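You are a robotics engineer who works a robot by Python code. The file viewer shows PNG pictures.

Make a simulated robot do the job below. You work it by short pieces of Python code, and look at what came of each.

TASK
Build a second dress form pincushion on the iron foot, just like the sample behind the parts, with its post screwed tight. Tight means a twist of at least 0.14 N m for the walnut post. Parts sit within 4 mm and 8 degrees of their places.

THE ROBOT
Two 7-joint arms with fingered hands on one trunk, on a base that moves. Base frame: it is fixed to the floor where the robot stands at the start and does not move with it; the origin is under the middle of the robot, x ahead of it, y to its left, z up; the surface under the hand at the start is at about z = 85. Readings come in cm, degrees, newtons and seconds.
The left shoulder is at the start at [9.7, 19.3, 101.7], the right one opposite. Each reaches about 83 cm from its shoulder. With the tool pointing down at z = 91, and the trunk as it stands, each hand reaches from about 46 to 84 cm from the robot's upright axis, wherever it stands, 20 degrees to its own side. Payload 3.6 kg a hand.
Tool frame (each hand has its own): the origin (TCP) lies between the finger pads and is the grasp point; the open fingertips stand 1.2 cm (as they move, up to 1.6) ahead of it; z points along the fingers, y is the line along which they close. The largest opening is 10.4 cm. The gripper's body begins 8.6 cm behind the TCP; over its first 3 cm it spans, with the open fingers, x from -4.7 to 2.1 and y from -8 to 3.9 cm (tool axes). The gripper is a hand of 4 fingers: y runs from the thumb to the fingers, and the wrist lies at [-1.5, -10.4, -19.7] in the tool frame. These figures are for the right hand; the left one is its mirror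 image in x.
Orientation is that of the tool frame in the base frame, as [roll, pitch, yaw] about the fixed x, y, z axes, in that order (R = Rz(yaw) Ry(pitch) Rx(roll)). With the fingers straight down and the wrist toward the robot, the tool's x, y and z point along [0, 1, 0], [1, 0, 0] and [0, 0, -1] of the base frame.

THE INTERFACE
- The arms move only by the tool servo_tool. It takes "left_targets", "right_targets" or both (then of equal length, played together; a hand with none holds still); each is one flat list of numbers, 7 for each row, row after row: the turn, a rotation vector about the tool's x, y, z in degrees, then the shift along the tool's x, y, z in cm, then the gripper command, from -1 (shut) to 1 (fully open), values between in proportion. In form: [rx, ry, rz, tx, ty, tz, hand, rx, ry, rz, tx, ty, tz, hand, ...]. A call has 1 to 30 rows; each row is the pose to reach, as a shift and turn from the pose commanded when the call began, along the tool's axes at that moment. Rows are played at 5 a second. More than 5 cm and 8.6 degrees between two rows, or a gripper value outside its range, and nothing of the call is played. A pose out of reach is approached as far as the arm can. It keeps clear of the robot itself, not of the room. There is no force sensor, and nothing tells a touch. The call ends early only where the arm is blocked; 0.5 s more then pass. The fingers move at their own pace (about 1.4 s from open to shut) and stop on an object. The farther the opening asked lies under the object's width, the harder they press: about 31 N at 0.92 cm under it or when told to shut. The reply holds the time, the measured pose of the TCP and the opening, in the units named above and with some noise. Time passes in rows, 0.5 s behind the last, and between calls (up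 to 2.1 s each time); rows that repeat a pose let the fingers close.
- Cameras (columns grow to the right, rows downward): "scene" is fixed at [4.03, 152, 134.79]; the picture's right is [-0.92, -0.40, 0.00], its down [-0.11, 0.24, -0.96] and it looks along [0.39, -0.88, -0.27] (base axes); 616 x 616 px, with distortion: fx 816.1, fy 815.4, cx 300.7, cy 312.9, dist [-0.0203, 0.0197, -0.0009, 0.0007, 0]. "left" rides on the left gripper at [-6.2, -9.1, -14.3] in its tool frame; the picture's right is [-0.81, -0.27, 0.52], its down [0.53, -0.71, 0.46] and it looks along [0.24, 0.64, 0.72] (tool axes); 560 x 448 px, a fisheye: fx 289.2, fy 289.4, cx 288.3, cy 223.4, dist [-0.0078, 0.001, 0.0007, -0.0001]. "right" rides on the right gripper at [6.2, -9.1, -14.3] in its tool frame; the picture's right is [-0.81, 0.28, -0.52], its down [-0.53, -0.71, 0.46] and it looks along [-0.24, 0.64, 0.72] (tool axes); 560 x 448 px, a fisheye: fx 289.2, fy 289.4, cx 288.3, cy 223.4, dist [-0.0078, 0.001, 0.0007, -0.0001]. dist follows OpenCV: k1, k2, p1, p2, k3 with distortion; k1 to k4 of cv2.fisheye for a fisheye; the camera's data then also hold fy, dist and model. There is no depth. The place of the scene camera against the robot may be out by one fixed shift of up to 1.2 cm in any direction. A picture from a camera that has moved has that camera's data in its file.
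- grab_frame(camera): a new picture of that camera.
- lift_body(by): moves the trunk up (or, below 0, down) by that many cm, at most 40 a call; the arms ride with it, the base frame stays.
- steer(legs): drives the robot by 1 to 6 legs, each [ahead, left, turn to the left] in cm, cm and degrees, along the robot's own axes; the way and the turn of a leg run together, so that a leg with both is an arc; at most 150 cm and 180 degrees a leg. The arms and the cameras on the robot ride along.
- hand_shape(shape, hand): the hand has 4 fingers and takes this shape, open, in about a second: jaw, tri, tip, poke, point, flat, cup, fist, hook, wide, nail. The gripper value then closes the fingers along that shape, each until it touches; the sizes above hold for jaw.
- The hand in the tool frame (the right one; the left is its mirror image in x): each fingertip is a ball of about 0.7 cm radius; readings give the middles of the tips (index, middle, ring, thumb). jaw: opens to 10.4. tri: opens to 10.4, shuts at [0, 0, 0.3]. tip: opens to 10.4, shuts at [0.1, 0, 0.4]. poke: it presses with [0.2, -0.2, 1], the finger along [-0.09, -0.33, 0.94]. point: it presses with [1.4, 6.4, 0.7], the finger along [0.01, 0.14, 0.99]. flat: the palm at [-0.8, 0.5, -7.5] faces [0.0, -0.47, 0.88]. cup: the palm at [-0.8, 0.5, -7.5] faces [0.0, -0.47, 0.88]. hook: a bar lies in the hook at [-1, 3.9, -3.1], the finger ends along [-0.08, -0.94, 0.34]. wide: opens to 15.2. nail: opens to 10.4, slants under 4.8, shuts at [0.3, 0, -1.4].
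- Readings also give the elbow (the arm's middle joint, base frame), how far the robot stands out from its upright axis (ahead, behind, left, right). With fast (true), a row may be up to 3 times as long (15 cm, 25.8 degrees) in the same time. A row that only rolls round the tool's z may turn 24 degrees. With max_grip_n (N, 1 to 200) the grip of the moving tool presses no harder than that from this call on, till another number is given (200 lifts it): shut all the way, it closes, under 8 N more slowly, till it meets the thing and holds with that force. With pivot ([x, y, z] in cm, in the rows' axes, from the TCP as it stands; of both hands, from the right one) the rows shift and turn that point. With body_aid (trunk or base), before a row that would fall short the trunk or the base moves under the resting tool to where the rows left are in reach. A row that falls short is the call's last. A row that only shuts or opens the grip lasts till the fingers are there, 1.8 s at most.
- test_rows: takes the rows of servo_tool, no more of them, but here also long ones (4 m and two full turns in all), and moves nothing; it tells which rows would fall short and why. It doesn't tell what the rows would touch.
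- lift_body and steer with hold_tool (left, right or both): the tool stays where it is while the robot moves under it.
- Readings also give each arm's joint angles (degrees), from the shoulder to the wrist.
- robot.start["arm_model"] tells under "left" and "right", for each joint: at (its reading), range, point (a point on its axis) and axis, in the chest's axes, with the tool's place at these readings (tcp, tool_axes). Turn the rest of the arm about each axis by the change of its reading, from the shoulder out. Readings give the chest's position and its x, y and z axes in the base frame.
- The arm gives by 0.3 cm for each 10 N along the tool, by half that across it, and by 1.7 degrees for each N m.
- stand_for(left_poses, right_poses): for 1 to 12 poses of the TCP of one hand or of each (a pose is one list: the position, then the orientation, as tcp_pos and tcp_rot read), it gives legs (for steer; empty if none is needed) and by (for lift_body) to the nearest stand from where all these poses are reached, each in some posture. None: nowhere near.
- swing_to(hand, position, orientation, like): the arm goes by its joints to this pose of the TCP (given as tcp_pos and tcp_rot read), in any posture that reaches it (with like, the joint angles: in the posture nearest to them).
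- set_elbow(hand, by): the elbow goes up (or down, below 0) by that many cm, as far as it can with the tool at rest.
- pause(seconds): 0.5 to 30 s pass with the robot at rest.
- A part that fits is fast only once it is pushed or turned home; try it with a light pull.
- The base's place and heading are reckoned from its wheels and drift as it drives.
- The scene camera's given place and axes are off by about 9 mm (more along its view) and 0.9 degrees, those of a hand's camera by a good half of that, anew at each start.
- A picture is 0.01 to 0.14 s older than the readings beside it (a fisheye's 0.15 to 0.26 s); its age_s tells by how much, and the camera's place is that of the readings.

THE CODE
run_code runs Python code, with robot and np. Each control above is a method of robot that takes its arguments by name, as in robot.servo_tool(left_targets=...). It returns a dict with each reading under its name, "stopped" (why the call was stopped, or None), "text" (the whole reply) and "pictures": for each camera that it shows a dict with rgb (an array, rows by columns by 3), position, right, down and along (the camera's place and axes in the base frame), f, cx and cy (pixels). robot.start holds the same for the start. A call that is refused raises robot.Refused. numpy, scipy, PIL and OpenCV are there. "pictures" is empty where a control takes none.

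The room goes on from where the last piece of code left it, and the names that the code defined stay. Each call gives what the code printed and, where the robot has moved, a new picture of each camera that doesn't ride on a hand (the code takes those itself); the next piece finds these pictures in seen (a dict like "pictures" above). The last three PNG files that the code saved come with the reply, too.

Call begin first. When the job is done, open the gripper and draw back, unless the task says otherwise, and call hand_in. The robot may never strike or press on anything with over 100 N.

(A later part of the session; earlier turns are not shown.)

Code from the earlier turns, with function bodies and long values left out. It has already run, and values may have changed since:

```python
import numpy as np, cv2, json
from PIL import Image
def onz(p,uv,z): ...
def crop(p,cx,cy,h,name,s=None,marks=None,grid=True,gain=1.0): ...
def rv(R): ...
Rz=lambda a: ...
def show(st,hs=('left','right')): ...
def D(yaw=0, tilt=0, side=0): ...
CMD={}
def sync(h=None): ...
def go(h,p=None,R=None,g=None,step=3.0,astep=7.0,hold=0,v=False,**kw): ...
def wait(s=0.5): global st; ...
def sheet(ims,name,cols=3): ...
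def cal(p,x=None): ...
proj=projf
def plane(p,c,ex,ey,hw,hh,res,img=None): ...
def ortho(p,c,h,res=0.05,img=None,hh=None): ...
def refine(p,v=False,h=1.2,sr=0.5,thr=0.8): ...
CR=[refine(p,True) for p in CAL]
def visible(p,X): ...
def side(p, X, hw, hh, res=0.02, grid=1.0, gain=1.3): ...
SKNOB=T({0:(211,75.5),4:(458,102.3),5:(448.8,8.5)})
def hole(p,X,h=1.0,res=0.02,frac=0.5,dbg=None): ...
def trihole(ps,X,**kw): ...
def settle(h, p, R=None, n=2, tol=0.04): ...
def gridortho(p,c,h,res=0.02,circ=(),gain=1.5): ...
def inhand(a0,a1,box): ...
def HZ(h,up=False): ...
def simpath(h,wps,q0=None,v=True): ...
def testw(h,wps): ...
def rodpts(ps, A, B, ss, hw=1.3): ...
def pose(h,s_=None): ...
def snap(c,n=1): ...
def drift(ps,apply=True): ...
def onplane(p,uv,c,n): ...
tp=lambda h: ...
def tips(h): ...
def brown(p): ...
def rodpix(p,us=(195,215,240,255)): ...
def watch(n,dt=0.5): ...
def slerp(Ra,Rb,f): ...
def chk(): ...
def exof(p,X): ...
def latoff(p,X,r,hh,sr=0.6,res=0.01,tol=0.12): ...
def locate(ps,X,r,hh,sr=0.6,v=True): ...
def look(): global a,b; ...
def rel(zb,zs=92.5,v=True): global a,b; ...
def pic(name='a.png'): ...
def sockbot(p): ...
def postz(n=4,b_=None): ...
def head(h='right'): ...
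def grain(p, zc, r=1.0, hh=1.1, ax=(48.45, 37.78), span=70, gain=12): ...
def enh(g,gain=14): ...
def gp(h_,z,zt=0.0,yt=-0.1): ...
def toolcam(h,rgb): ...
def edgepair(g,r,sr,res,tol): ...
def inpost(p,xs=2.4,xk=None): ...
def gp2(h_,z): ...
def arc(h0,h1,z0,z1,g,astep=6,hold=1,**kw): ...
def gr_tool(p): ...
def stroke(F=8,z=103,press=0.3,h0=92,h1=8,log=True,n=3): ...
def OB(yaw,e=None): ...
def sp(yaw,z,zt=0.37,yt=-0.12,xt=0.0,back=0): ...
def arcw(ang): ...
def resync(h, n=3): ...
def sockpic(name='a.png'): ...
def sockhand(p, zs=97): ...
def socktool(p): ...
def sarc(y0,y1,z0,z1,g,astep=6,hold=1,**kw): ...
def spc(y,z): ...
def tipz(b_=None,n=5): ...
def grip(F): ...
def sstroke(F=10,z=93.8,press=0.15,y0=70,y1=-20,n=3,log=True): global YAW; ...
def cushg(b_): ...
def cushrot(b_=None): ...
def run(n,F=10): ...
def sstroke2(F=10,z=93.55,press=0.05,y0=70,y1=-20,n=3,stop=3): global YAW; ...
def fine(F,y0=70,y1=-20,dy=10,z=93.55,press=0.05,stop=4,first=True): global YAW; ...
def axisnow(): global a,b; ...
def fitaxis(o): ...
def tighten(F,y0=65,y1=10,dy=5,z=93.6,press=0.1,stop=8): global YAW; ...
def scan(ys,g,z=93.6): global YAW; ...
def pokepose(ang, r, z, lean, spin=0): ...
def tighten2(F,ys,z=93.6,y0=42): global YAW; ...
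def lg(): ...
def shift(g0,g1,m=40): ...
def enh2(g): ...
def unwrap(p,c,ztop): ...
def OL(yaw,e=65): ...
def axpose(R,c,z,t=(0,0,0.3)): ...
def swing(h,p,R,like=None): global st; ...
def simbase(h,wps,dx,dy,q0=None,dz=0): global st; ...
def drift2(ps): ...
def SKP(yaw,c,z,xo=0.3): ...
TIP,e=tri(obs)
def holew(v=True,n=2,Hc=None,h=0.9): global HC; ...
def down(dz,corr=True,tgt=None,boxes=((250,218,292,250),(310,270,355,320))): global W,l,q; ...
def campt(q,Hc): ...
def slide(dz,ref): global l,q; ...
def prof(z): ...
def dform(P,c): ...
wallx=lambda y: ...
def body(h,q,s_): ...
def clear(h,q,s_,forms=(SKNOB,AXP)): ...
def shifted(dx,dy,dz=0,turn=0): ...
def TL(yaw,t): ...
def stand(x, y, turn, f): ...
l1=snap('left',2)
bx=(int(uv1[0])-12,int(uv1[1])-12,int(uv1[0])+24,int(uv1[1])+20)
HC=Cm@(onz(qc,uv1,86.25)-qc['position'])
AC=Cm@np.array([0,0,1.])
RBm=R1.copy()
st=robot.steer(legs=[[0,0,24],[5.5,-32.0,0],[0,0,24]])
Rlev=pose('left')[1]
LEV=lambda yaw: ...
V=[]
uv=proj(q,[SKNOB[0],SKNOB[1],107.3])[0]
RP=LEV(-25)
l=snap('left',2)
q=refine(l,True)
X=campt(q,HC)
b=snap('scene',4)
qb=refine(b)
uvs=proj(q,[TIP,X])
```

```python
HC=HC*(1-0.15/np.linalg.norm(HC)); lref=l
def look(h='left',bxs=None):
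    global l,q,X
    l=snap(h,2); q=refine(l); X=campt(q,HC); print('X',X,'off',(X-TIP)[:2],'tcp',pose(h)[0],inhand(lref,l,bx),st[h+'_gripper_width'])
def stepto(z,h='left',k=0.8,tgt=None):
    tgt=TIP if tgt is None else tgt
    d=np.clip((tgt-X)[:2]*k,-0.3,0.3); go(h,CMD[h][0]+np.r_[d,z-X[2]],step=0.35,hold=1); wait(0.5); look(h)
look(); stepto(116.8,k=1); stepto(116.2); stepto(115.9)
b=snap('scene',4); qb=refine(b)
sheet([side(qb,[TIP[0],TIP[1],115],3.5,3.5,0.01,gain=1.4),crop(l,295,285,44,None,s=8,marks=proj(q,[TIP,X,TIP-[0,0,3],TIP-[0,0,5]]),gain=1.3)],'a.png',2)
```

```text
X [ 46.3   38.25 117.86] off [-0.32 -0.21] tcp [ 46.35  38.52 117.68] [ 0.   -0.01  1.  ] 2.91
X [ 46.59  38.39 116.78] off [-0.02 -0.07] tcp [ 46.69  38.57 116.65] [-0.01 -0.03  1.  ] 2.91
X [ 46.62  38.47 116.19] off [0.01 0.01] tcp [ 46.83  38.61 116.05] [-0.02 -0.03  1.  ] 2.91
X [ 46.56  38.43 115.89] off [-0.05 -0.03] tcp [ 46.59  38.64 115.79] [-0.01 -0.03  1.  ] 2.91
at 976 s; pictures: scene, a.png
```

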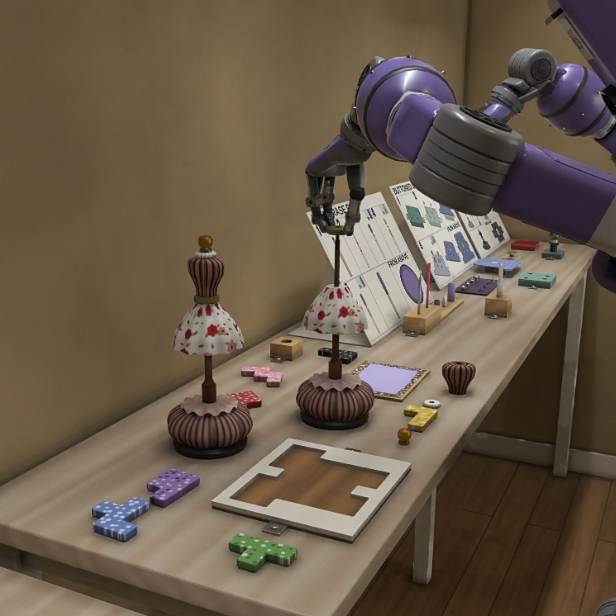

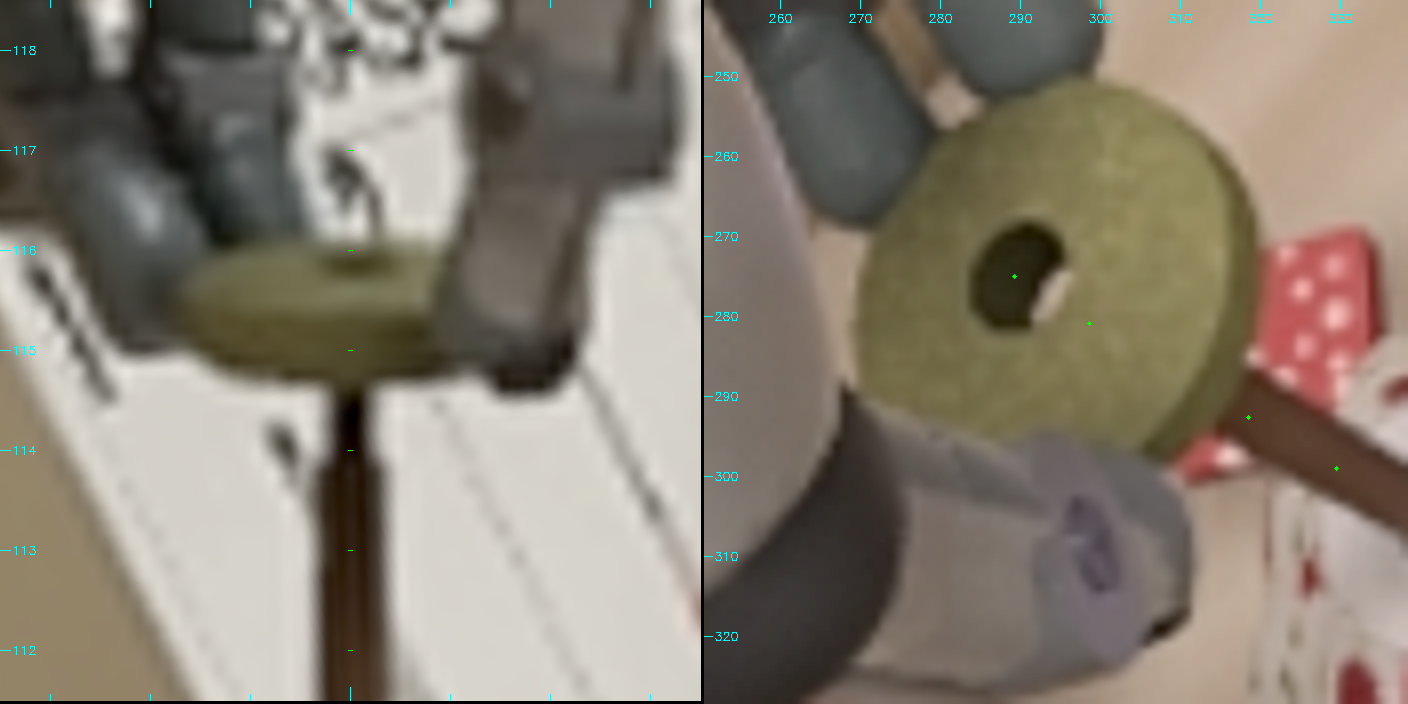

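```python
TG=np.array([46.65,38.40,0]); ims=[]
for z in [115.55,115.25,114.95,114.65,114.3,113.9]:
    stepto(z,tgt=TG,k=0.6); ims.append(crop(l,293,277,30,None,s=6,gain=1.4))
    s_=inhand(lref,l,(300,255,318,290))
    if np.abs(s_[:2]).max()>1.3: print('shift',s_); break
sheet(ims,'a.png',3)
```

```text
X [ 46.71  38.38 115.59] off [ 0.09 -0.08] tcp [ 46.91  38.51 115.4 ] [ 0.   -0.02  1.  ] 2.91
X [ 46.68  38.42 115.23] off [ 0.06 -0.04] tcp [ 46.77  38.53 115.09] [0.55 0.2  0.92] 2.91
X [ 46.63  38.38 114.97] off [ 0.02 -0.08] tcp [ 46.65  38.64 114.75] [0.24 0.39 0.89] 2.8
X [ 46.63  38.39 114.59] off [ 0.02 -0.07] tcp [ 46.69  38.61 114.46] [0.87 0.31 0.87] 2.79
X [ 46.59  38.48 114.28] off [-0.02  0.02] tcp [ 46.68  38.77 114.04] [1.02 0.3  0.88] 2.86
X [ 46.61  38.4  113.9 ] off [-0.   -0.06] tcp [ 46.68  38.57 113.66] [0.75 0.36 0.87] 2.79
at 983 s; pictures: scene, a.png
```

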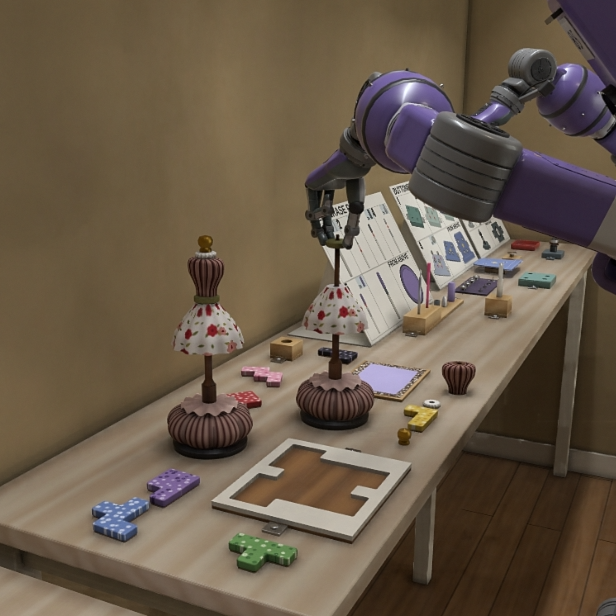

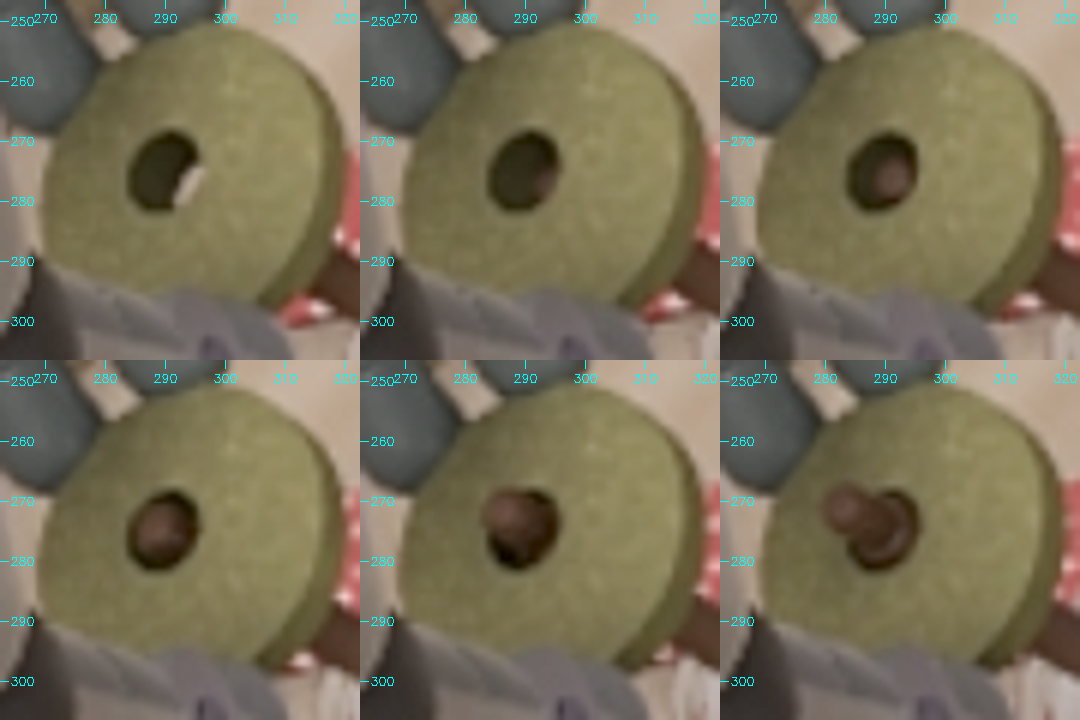

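```python
TG=np.array([46.62,38.42,0])
for z in [112.9,111.9,110.9,109.9]:
    stepto(z,tgt=TG,k=0.6)
b=snap('scene',4); qb=refine(b)
sheet([side(qb,[TIP[0],TIP[1],113],7,7,0.02,gain=1.6),crop(l,280,260,70,None,s=5,gain=1.4)],'a.png',2)
```

```text
X [ 46.64  38.48 112.94] off [0.03 0.02] tcp [ 46.74  38.73 112.81] [0.93 0.67 0.82] 2.79
X [ 46.65  38.46 111.95] off [0.04 0.  ] tcp [ 46.71  38.57 111.78] [0.86 0.66 0.81] 2.79
X [ 46.56  38.31 110.82] off [-0.06 -0.15] tcp [ 46.67  38.49 110.66] [0.76 0.7  0.82] 2.79
X [ 46.63  38.41 109.9 ] off [ 0.01 -0.05] tcp [ 46.82  38.56 109.69] [1.91 0.32 0.82] 2.8
at 989 s; pictures: scene, a.png
```

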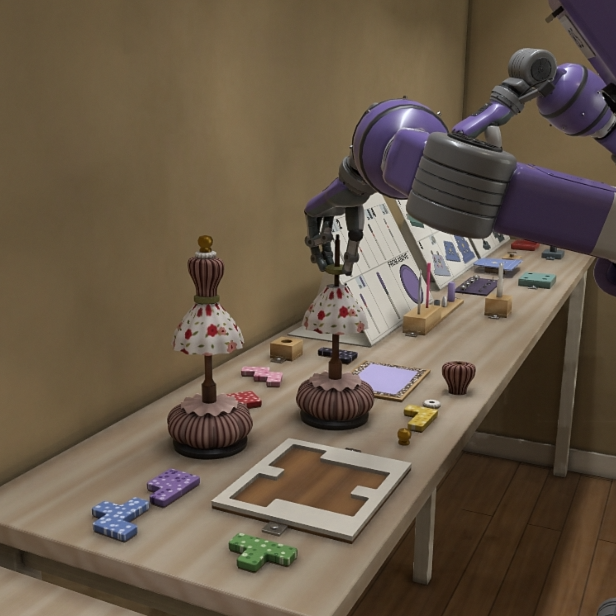

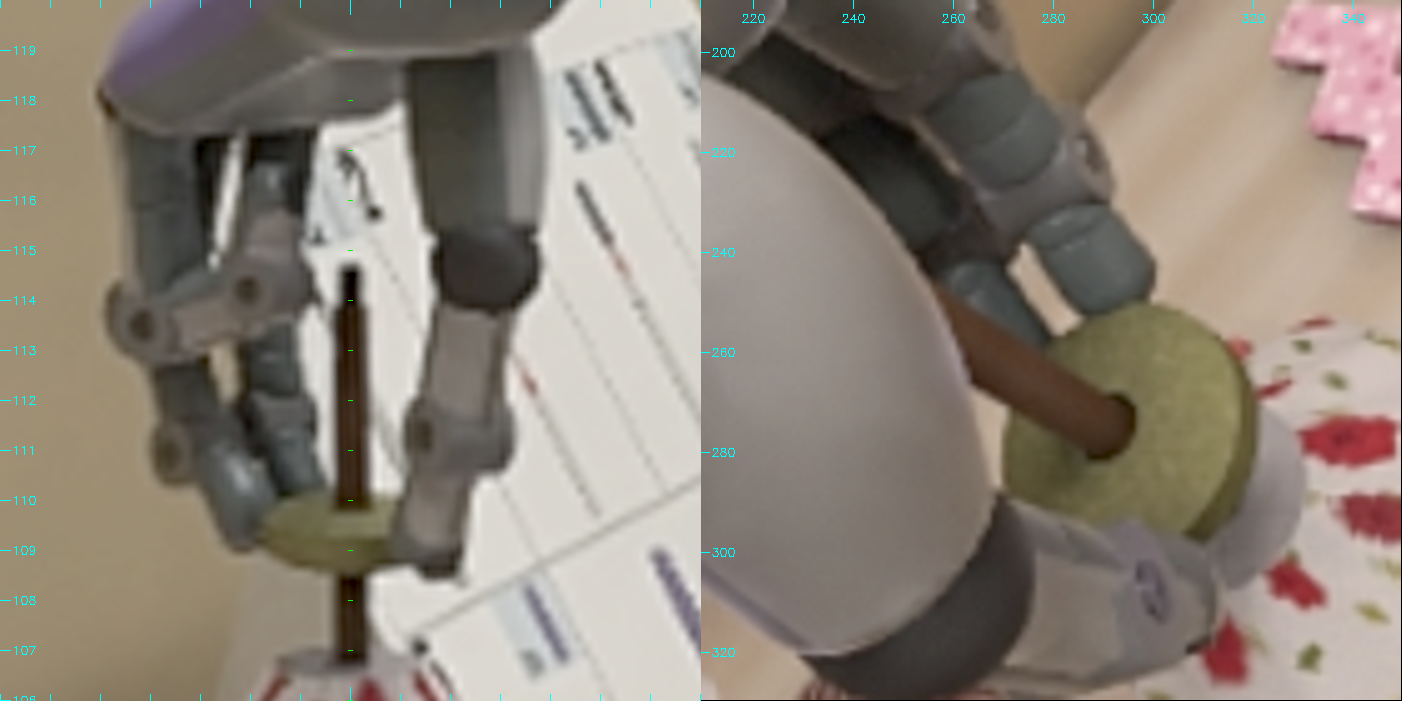

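```python
for z in [108.9,108.3,107.95]:
    stepto(z,tgt=TG,k=0.6)
go('left',g=-0.05,hold=3,v=True); wait(0.5)
p0=CMD['left'][0].copy()
go('left',p0+[0,0,4],step=0.8); go('left',p0+[0,0,11],step=1.5); go('left',[40,52,120],step=2.5,v=True); wait(0.5)
l=snap('left',2); b=snap('scene',4); qb=refine(b)
sheet([side(qb,[TIP[0],TIP[1],110],6,7,0.015),side(qb,[SKNOB[0],SKNOB[1],110],6,7,0.015)],'a.png',2)
```

```text
X [ 46.66  38.39 108.92] off [ 0.04 -0.07] tcp [ 46.74  38.53 108.73] [1.19 1.   0.82] 2.79
X [ 46.62  38.43 108.3 ] off [ 0.01 -0.03] tcp [ 46.73  38.64 108.13] [1.34 0.96 0.82] 2.79
X [ 46.6   38.44 107.99] off [-0.01 -0.02] tcp [ 46.65  38.67 107.84] [1.43 1.02 0.82] 2.79
left at [46.44, 38.73, 107.85] [179.8, -1.0, 65.2] err [-0.2  -0.01  0.22] [-0.4   0.08 -0.07] w 4.94 q [-47. 136.  86. 107.  78. -65.  42.]
left at [39.56, 51.85, 120.1] [179.7, -1.0, 65.2] err [-0.13 -0.16  0.1 ] [-0.45 -0.01 -0.07] w 4.95 q [-34. 115.  95. 109.  98. -81.  22.]
at 1000 s; pictures: scene, a.png
```

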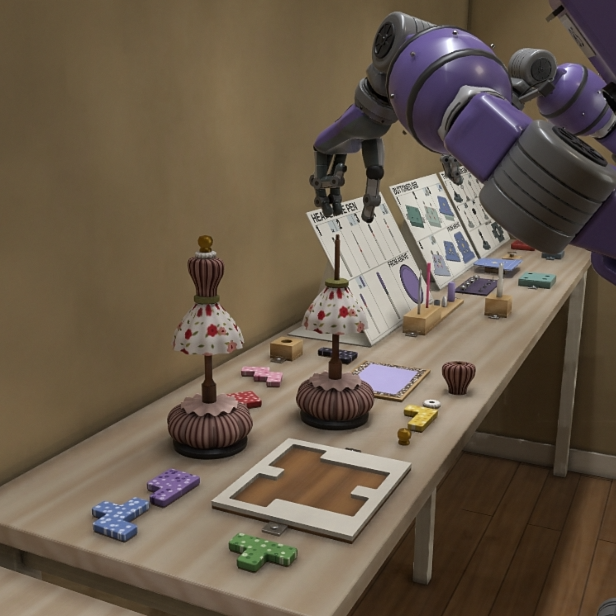

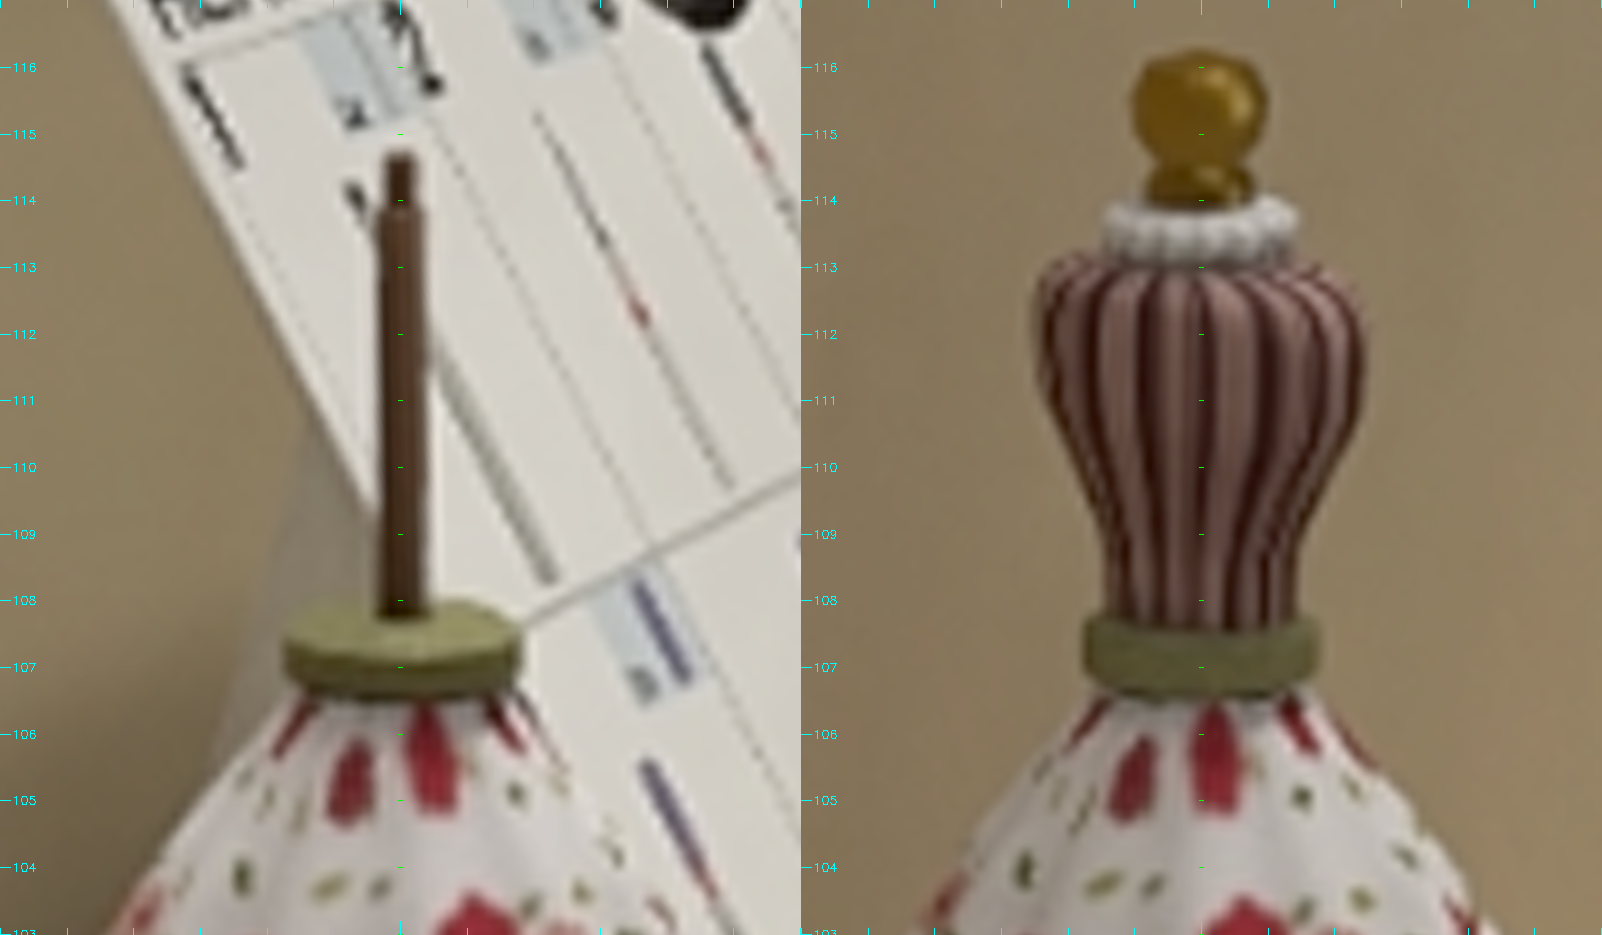

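```python
BOD=np.array([31.3,19.1,91.1])
def viewplane(p,X,h,res=0.02):
    # plane through X square to the line of sight, x horizontal
    X=np.array(X,float); d=X-p['position']; d/=np.linalg.norm(d); ex=np.cross(d,[0,0,1.]); ex/=np.linalg.norm(ex); ey=np.cross(d,ex)
    a=plane(p,X,ex,ey,h,h,res); a=np.clip(255*(a/255.)**(1/1.4),0,255).astype(np.uint8)
    az=np.degrees(np.arctan2(d[1],d[0])); el=np.degrees(np.arcsin(-d[2]))
    cv2.putText(a,'az %.0f el %.0f d %.0f'%(az,el,np.linalg.norm(X-p['position'])),(5,15),0,0.5,(0,255,255),1); return a
def inview(p,X,m=15):
    uv=proj(p,X)[0]; H_,W_=p['rgb'].shape[:2]; return m<uv[0]<W_-m and m<uv[1]<H_-m and (np.array(X)-p['position'])@p['along']>0
A=[viewplane(p,[SKNOB[0],SKNOB[1],111.7],4,0.03) for p in list(CR)+[qb,refine(l)] if inview(p,[SKNOB[0],SKNOB[1],111.7])]
B=[viewplane(p,[BOD[0],BOD[1],89.3],4,0.03) for p in list(CR)+[qb,refine(l)] if inview(p,[BOD[0],BOD[1],89.3])]
print(len(A),len(B)); sheet(A,'a.png',7); sheet(B,'b.png',7)
```

```text
14 17
at 1000 s; pictures: a.png, b.png
```

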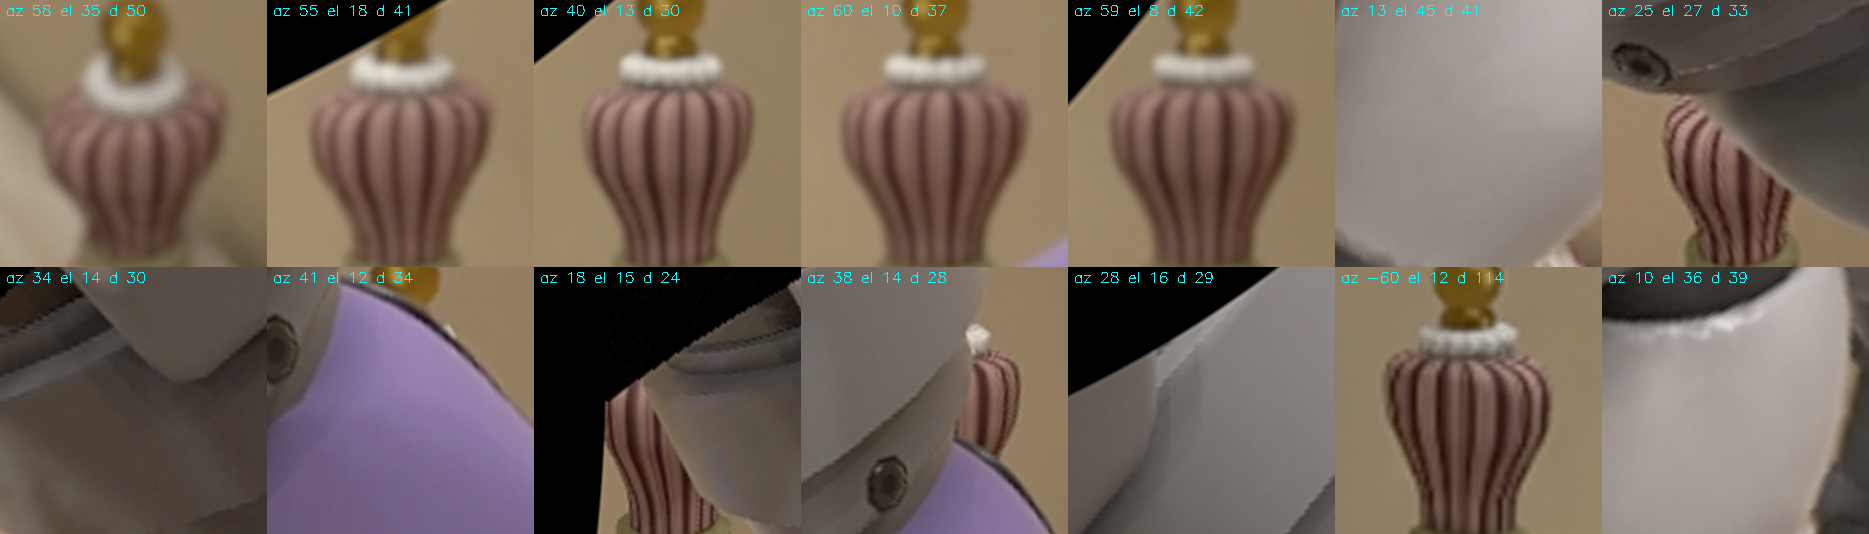

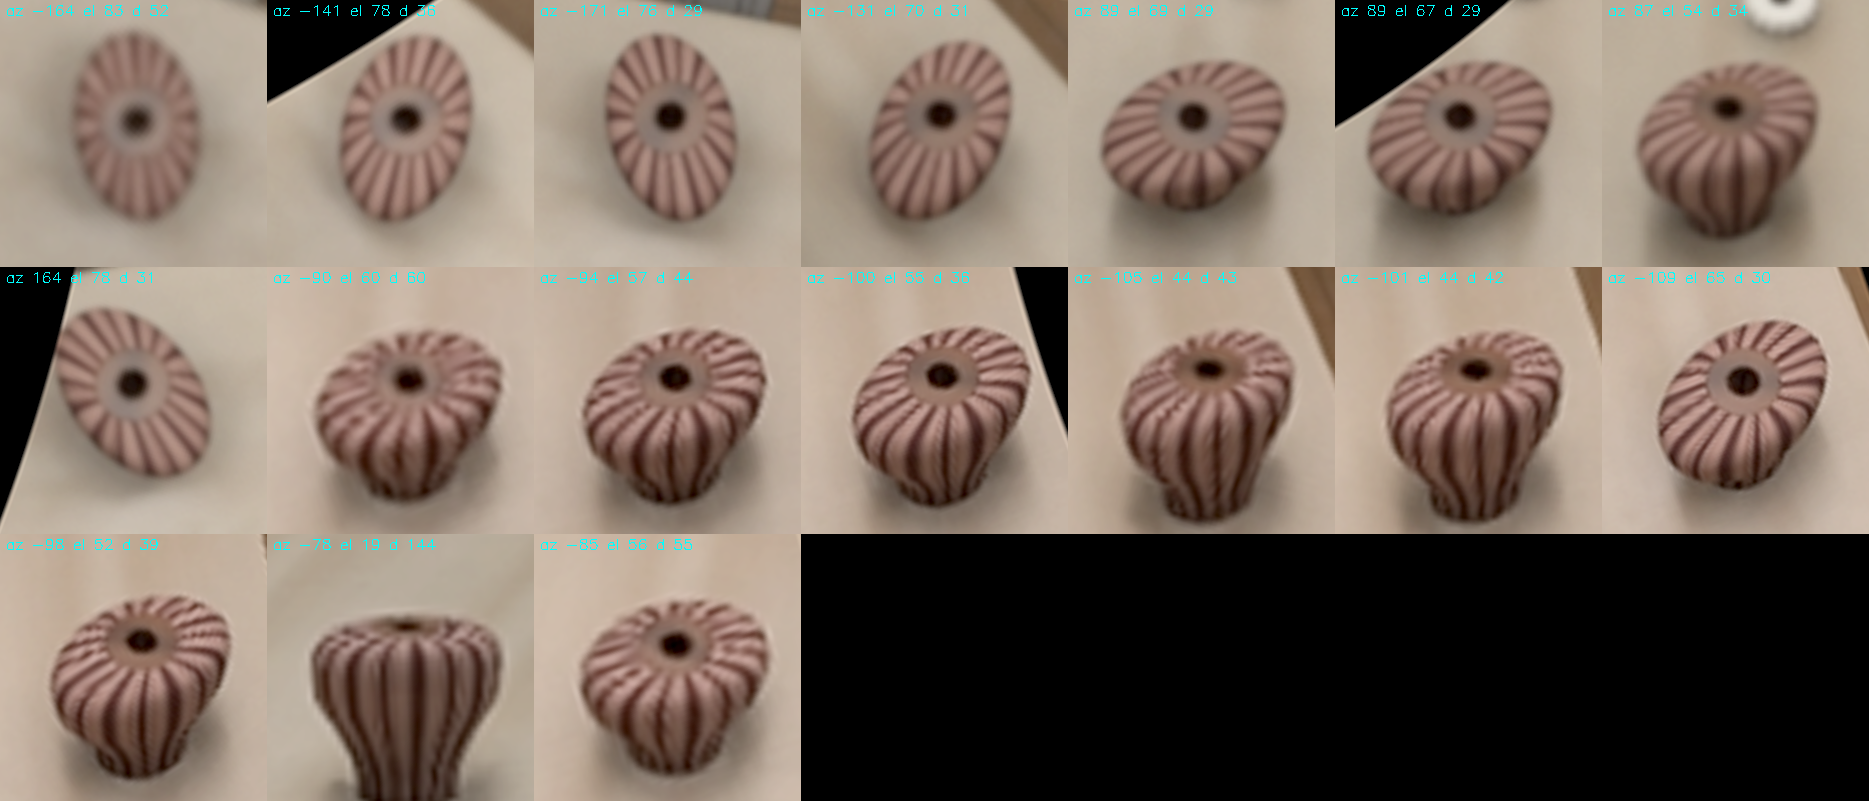

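```python
ps=[p for p in list(CR) if visible(p,BOD)]
BOD,dbg=trihole(ps,BOD,h=0.9)
def redmask(a):
    a=a.astype(np.float32)+5; return np.log(a[...,0]/a[...,1])-0.8*np.log(a[...,1]/a[...,2])
res=[]
for p in ps:
    d=BOD-p['position']; el=np.degrees(np.arcsin(-d[2]/np.linalg.norm(d)))
    if el>72:
        a=ortho(p,[BOD[0],BOD[1],89.9],4,0.02); m=cv2.GaussianBlur(redmask(a),(0,0),3); bg=np.median(m[:30,150:250]); fg=np.median(m[170:230,120:150])
        k=(m>(bg+fg)/2).astype(np.uint8); k=cv2.morphologyEx(k,cv2.MORPH_CLOSE,np.ones((15,15)))
        cs,_=cv2.findContours(k,0,1); c=max(cs,key=cv2.contourArea); e=cv2.fitEllipse(c); print(round(el),np.round(e[0],1),np.array(e[1])*0.02,round(e[2],1)); a=a.copy(); cv2.ellipse(a,e,(0,255,0),1); res.append(a)
sheet(res,'a.png',4)
def width(p,c,zs,res=0.01):
    out=[]
    for z in zs:
        X=np.array([c[0],c[1],z]); d=X-p['position']; d/=np.linalg.norm(d); ex=np.cross(d,[0,0,1.]); ex/=np.linalg.norm(ex); ey=np.cross(d,ex)
        a=plane(p,X,ex,ey,3.6,0.15,res).astype(float).mean(0); n=len(a)//2
        L=np.linalg.norm(a-a[:25].mean(0),axis=1); Rr=np.linalg.norm(a-a[-25:].mean(0),axis=1)
        th=0.5*np.median(L[n-150:n+150]); i=np.argmax(L>th); j=len(a)-1-np.argmax(Rr[::-1]>0.5*np.median(Rr[n-150:n+150]))
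        out.append((j-i)*res)
    return round(np.degrees(np.arctan2(d[1],d[0]))),np.array(out)
for p in list(CR)+[qb]:
    if inview(p,[SKNOB[0],SKNOB[1],111.7]) and (p['cam']=='scene' or visible(p,[SKNOB[0],SKNOB[1],111.7])): print(p['cam'],width(p,SKNOB,[111.4,111.8,112.2]))
print('loose',width(qb,BOD,[89.1,89.5,89.9]))
```

```text
[31.07 19.13 90.53] 0.4 [np.float64(0.81), np.float64(0.85), np.float64(0.86), np.float64(0.87), np.float64(0.86), np.float64(0.88), np.float64(0.89), np.float64(0.84), np.float64(0.87), np.float64(0.88), np.float64(0.93), np.float64(0.93), np.float64(0.86), np.float64(0.89), np.float64(0.95), np.float64(0.9)]
83 [199.2 196.5] [3.63 5.51] 158.1
77 [197.1 195.7] [3.66 5.66] 156.9
75 [197.8 193.5] [3.66 5.66] 158.8
78 [201.1 195.9] [3.72 5.67] 159.0
right (58, array([5.69, 6.  , 6.28]))
right (55, array([5.42, 5.53, 5.53]))
right (40, array([5.06, 5.16, 5.18]))
right (60, array([5.54, 5.64, 5.64]))
right (59, array([5.5 , 5.59, 5.62]))
scene (-60, array([4.94, 4.98, 4.94]))
loose (-78, array([5.64, 5.72, 5.62]))
at 1000 s; pictures: a.png
```

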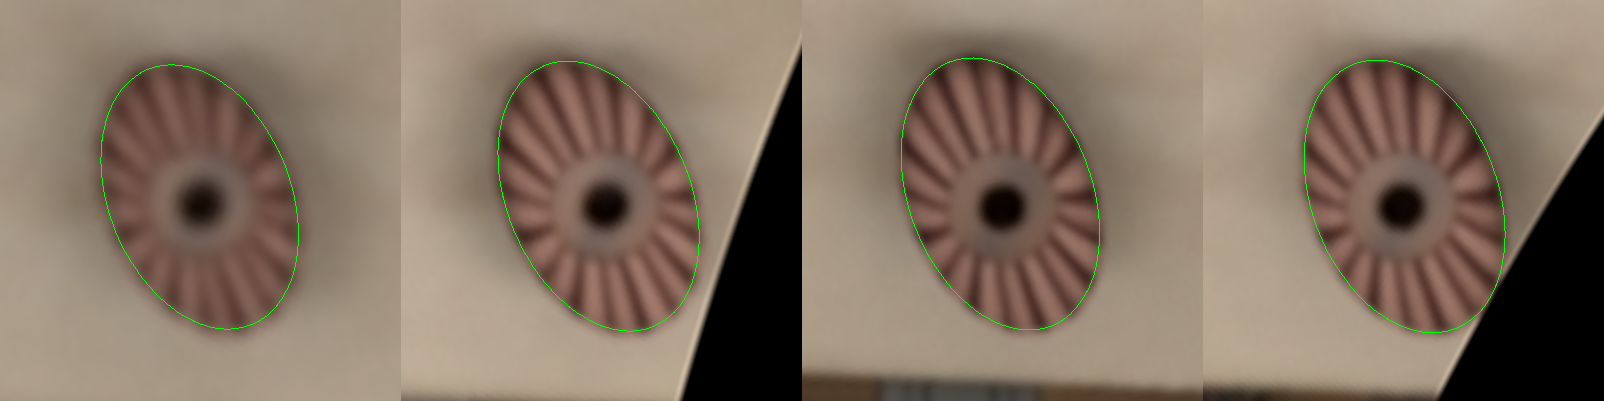

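```python
resync('right'); resync('left')
go('left',[34,60,118],TL(-20,0),v=True)
wps=[(np.array([36,8,112.]),D(70)),(np.array([31.1,19.1,102.]),D(112)),(np.array([31.1,19.1,89.4]),D(112)),(np.array([33,20,110.]),D(100)),(np.array([46.6,38.4,121.]),D(78.5)),(np.array([46.6,38.4,112.]),D(78.5))]
simpath('right',wps); print(testw('right',wps))
go('right',*wps[0],g=0.05,max_grip_n=5,v=True); go('right',*wps[1],v=True); wait(0.5)
r=snap('right',2); q=refine(r,True); print(hole(q,BOD,h=0.9)[1:],hole(cal(r),BOD,h=0.9)[1:])
Image.fromarray(cv2.resize(r['rgb'],None,fx=2,fy=2,interpolation=cv2.INTER_CUBIC)).save('a.png')
```

```text
left at [33.62, 60.06, 118.05] [180.0, -0.4, 70.5] err [-0.02  0.09  0.05] [ 0.38 -0.14  0.09] w 4.95 q [-33.  98.  96. 117.  99. -85.  18.]
[ 36.   8. 112.] [137.  70. -90. 109. 121. -73. -29.] err 0.0 elb [ 11. -18. 123.] wr [ 34.  -2. 132.]
[ 31.1  19.1 102. ] [123.  53. -93. 113. 125. -69. -58.] err 0.0 elb [ 19. -13. 121.] wr [ 36.  10. 122.]
[31.1 19.1 89.4] [ 110.   52. -100.  110.  115.  -58.  -65.] err 0.0 elb [ 20. -13. 116.] wr [ 36.  10. 109.]
[ 33.  20. 110.] [132.  52. -89. 110. 128. -71. -43.] err 0.0 elb [ 19. -13. 125.] wr [ 36.  10. 130.]
[ 46.6  38.4 121. ] [141.   9. -91.  58. 126. -73. -27.] err 0.0 elb [ 27.   8. 132.] wr [ 46.  28. 141.]
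[ 46.6  38.4 112. ] [134.  14. -95.  70. 121. -61. -25.] err 0.0 elb [ 28.   5. 128.] wr [ 46.  28. 132.]
12
every row is in reach
right fingertips at the last pose, as now bent (base frame): [[46.1, 41.3, 111.6], [47.9, 40.9, 111.6], [48.8, 37.2, 117.6], [45.9, 35.5, 111.7]]
right at [36.09, 7.99, 111.99] [180.0, 0.3, 160.3] err [ 0.08  0.01 -0.01] [-0.1  -0.28 -0.11] w 5.32 q [134.  70. -87. 109. 120. -73. -29.]
right at [31.16, 19.23, 101.93] [-180.0, 0.1, -157.6] err [ 0.13  0.18 -0.07] [ 0.04 -0.09 -0.01] w 5.32 q [123.  53. -92. 113. 125. -69. -58.]
refine 4 [-0.09 -0.06 -0.11  0.01 -0.01 -0.18] 0.14
(array([31.09, 19.15, 90.53]), np.float64(0.8584585304443728)) (array([31.16, 19.21, 90.53]), np.float64(0.856082170092077))
at 1006 s; pictures: scene, a.png
```

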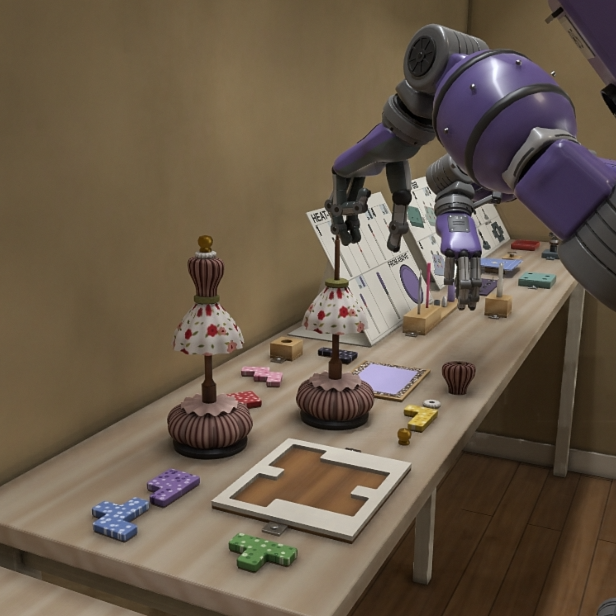

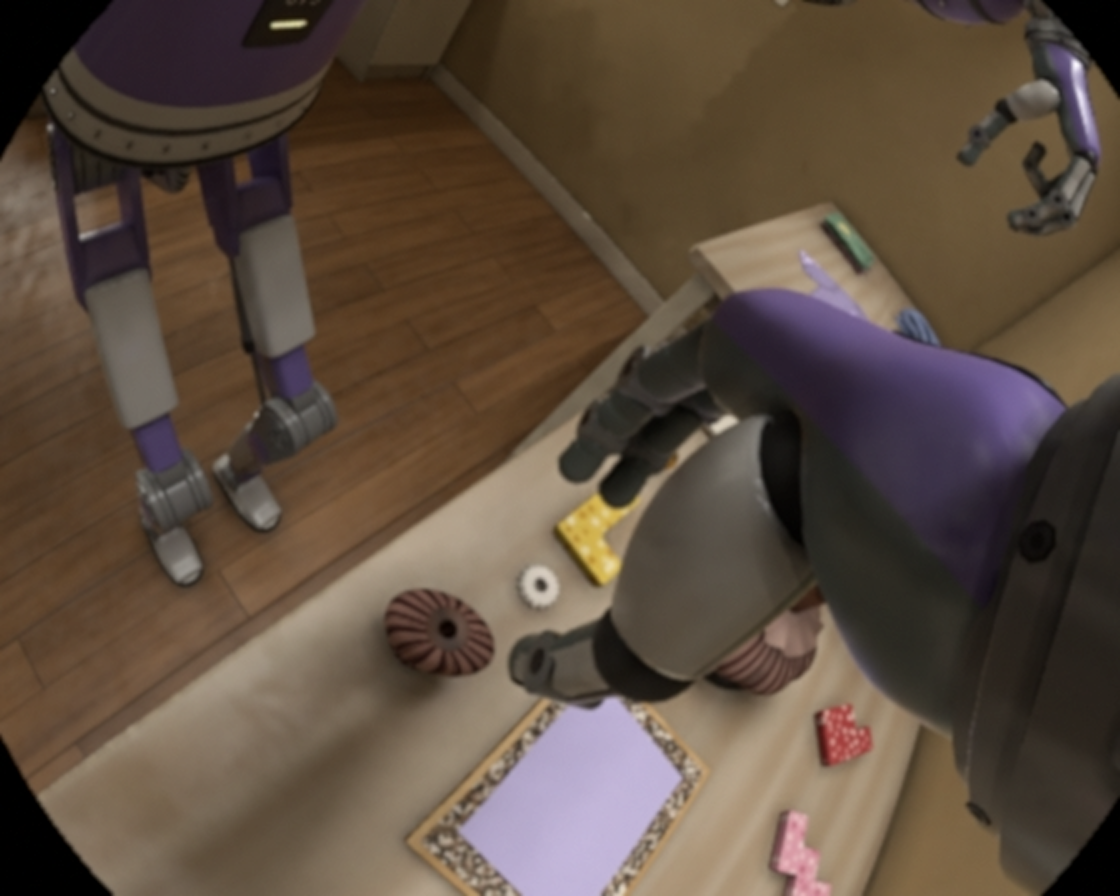

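```python
go('right',[31.16,19.2,93],D(112),step=2,hold=1); settle('right',[31.16,19.2,93],D(112)); wait(0.5)
r=snap('right',2); W=hole(cal(r),BOD,h=0.9)[1]; print(W)
go('right',CMD['right'][0]+[0,0,-3.55],step=0.8,hold=1); wait(0.5); print(pose('right')[0],tp('right'))
r0=snap('right',2); b0=snap('scene',3); qb=refine(b0); print(hole(cal(r0),BOD,h=0.9)[1:])
sheet([gridortho(cal(r0),[31.1,19.15,89.2],6,0.02),side(qb,[BOD[0],BOD[1],90],6,6,0.02)],'a.png',2)
```

```text
right settled [31.24 19.19 93.09] [ 0.08 -0.01  0.09] [ 0.04 -0.09  0.29] w 5.32
[31.32 19.3  90.53]
[31.3  19.15 89.59] [[29.18 22.02 89.2 ]
 [30.82 22.73 89.2 ]
 [33.87 19.43 95.22]
 [32.65 15.97 89.29]]
(array([31.25, 19.19, 90.53]), np.float64(0.8346955605962458))
at 1010 s; pictures: scene, a.png
```

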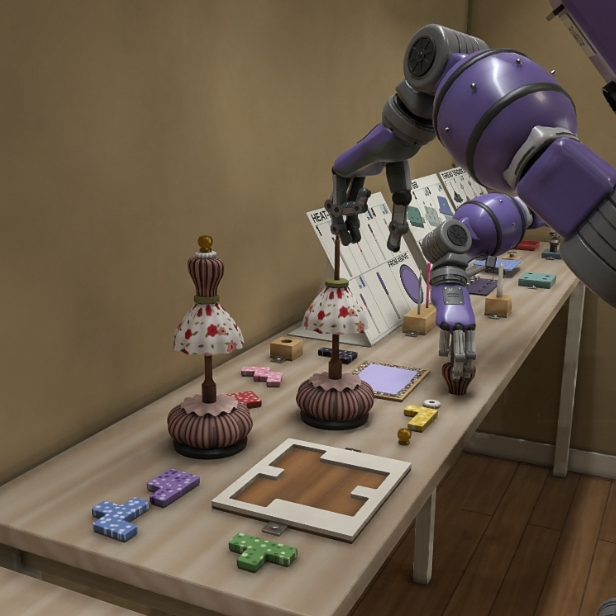

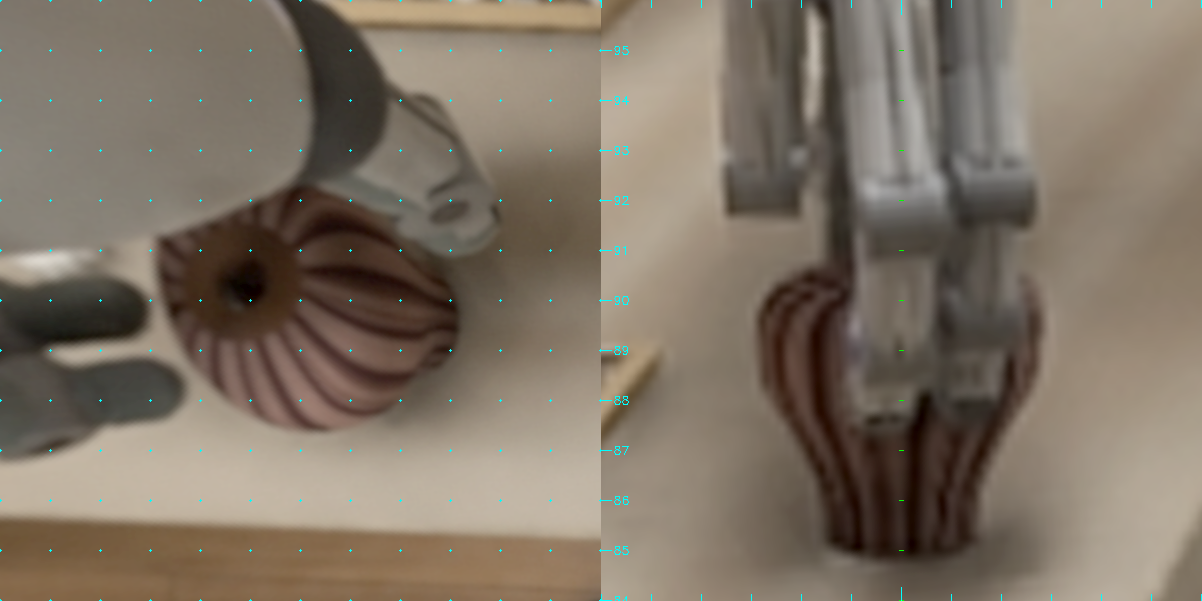

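```python
go('right',g=-1,hold=3,max_grip_n=4,v=True); wait(0.5); print(tp('right'))
r1=snap('right',2); b1=snap('scene',3); p1,R1=pose('right'); uv1,W,_=hole(cal(r1),[31.25,19.2,90.53],h=0.9); print(uv1,W)
bx=(int(uv1[0])-30,int(uv1[1])-10,int(uv1[0])+10,int(uv1[1])+28)
print('close',inhand(r0,r1,bx))
go('right',CMD['right'][0]+[0,0,1.2],step=0.4,hold=2); wait(0.5)
r2=snap('right',2); print(inhand(r1,r2,bx),st['right_gripper_width'])
wait(3); r3=snap('right',2); b2=snap('scene',3); print(inhand(r1,r3,bx),st['right_gripper_width'])
sheet([crop(r0,uv1[0],uv1[1]+10,50,None,s=5),crop(r1,uv1[0],uv1[1]+10,50,None,s=5),crop(r3,uv1[0],uv1[1]+10,50,None,s=5)]+[side(refine(k),[BOD[0],BOD[1],89],5,5,0.02) for k in (b0,b1,b2)],'a.png',3)
```

```text
right at [31.23, 19.09, 89.59] [-180.0, 0.1, -157.3] err [ 0.01 -0.19  0.05] [ 0.08 -0.19 -0.23] w 3.15 q [108.  51. -97. 110. 114. -59. -66.]
[[29.76 20.85 89.16]
 [31.3  21.47 89.18]
 [33.78 19.55 95.81]
 [32.18 16.92 89.33]]
[291.71 272.93] [31.26 19.16 90.53]
close [-0.86  0.19  0.97]
[-0.05 -0.05  1.  ] 3.09
[-0.06 -0.04  1.  ] 3.09
at 1017 s; pictures: scene, a.png
```

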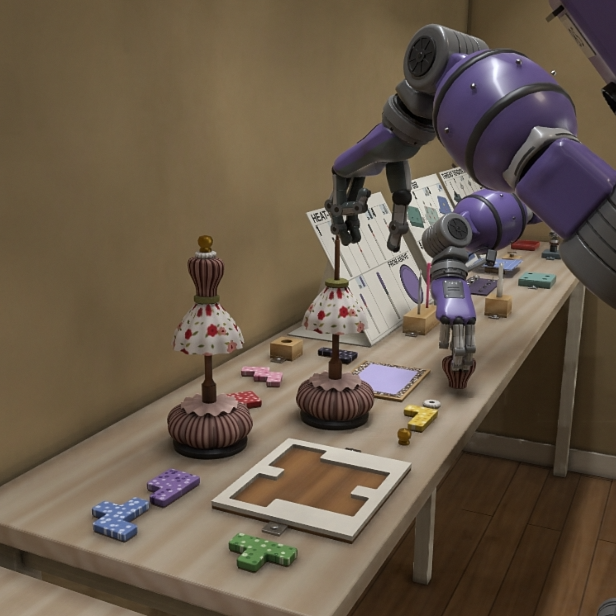

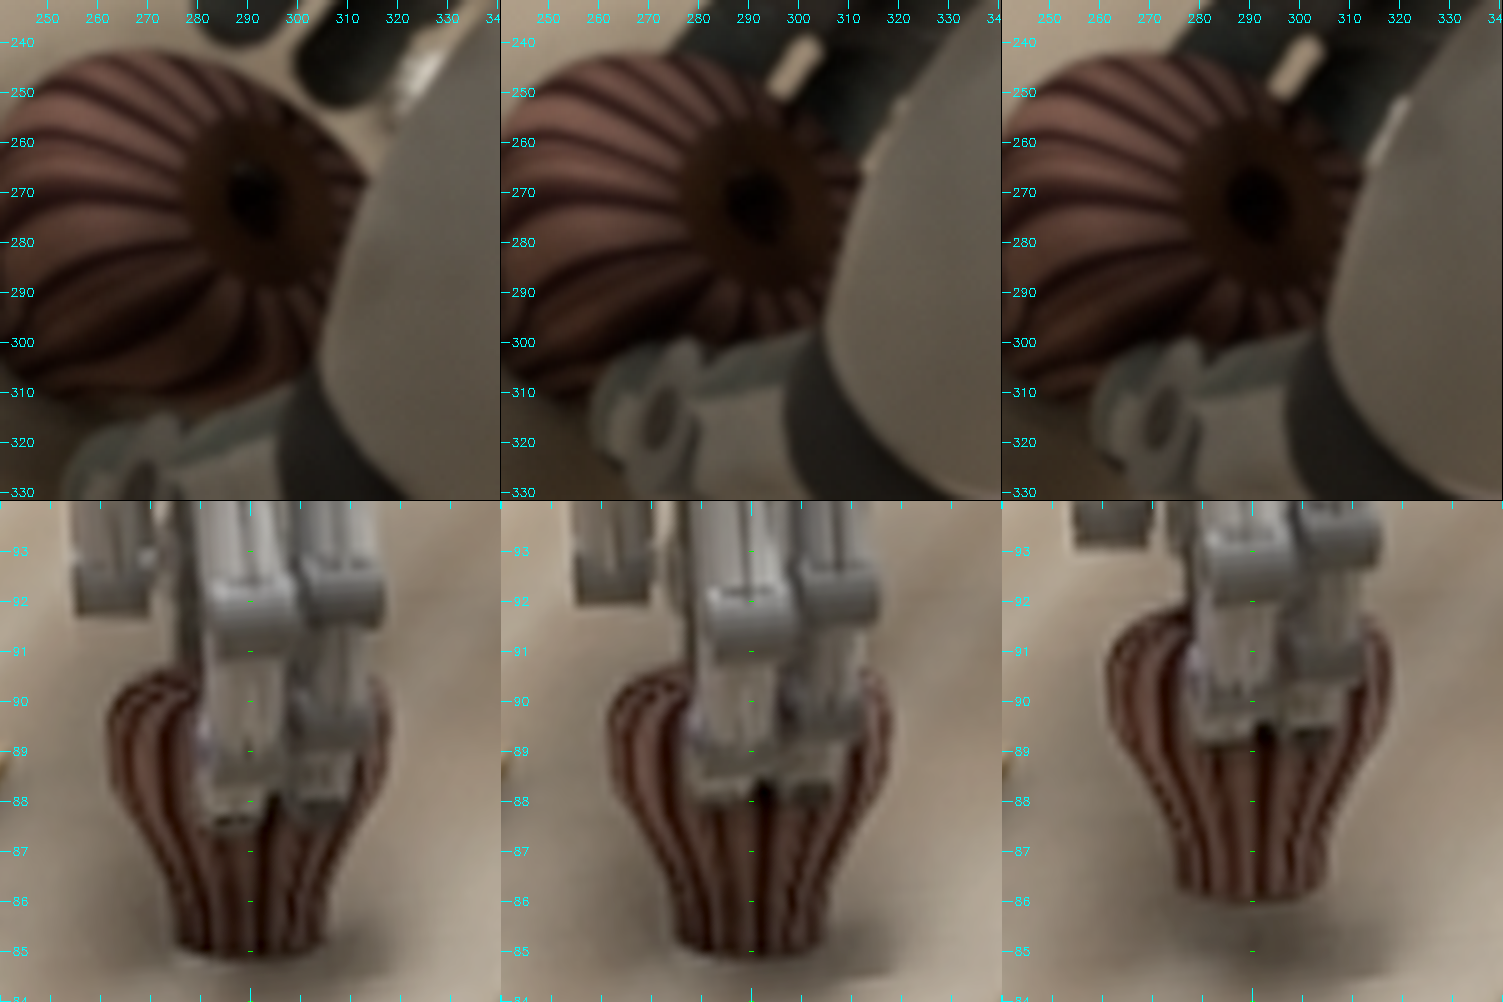

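```python
qc=cal(r1); Cm=np.array([qc['right'],qc['down'],qc['along']]); HT=Cm@(onz(qc,uv1,90.55)-qc['position']); AC=Cm@np.array([0,0,1.]); HC=HT-5.35*AC; print(HT,AC)
RP=Rz(-33.5)@R1; lref=r3
go('right',[31.3,19.2,100],R1,step=1.5); go('right',[34,22,114],Rz(-12)@R1,step=2,astep=4); go('right',[40,30,122.5],Rz(-25)@R1,step=2,astep=4,v=True); wait(0.5)
r=snap('right',2); q=refine(r,True); print(inhand(r1,r,bx)); uvt=proj(q,TIP)[0]
go('right',[46.7,38.4,121.5],RP,step=1.2,astep=3,hold=1,v=True); wait(0.5)
look('right'); print(np.array([q['right'],q['down'],q['along']]).T@AC); refine(l,True)
b=snap('scene',4); qb=refine(b)
sheet([crop(r,uvt[0],uvt[1],35,None,s=8,marks=[uvt]),side(qb,[TIP[0],TIP[1],118],4.5,5.5,0.015,gain=1.4),crop(l,270,295,65,None,s=5,marks=proj(q,[TIP,X,TIP-[0,0,3],TIP-[0,0,6.9]]),gain=1.3)],'a.png',3)
```

```text
[ 0.2   2.91 16.85] [ 0.53 -0.45 -0.72]
right at [39.74, 29.87, 122.42] [-179.9, -0.1, 177.9] err [-0.11 -0.14 -0.08] [-0.09  0.2   0.2 ] w 3.09 q [145.  27. -87.  80. 131. -77. -29.]
refine 13 [-0.03  0.16 -0.12 -0.09  0.01 -0.  ] 0.12
[-0.33  0.09  0.97]
right at [46.57, 38.33, 121.47] [-180.0, 0.0, 169.0] err [ 0.08 -0.13 -0.03] [ 0.02  0.1  -0.2 ] w 2.97 q [143.   8. -90.  55. 127. -74. -28.]
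X [ 46.64  38.16 117.07] off [ 0.02 -0.3 ] tcp [ 46.78  38.27 121.48] [-0.33 -0.1   0.92] 2.97
[ 0. -0.  1.]
refine 13 [ 0.05  0.14 -0.16 -0.05  0.01 -0.06] 0.12
at 1026 s; pictures: scene, a.png
```

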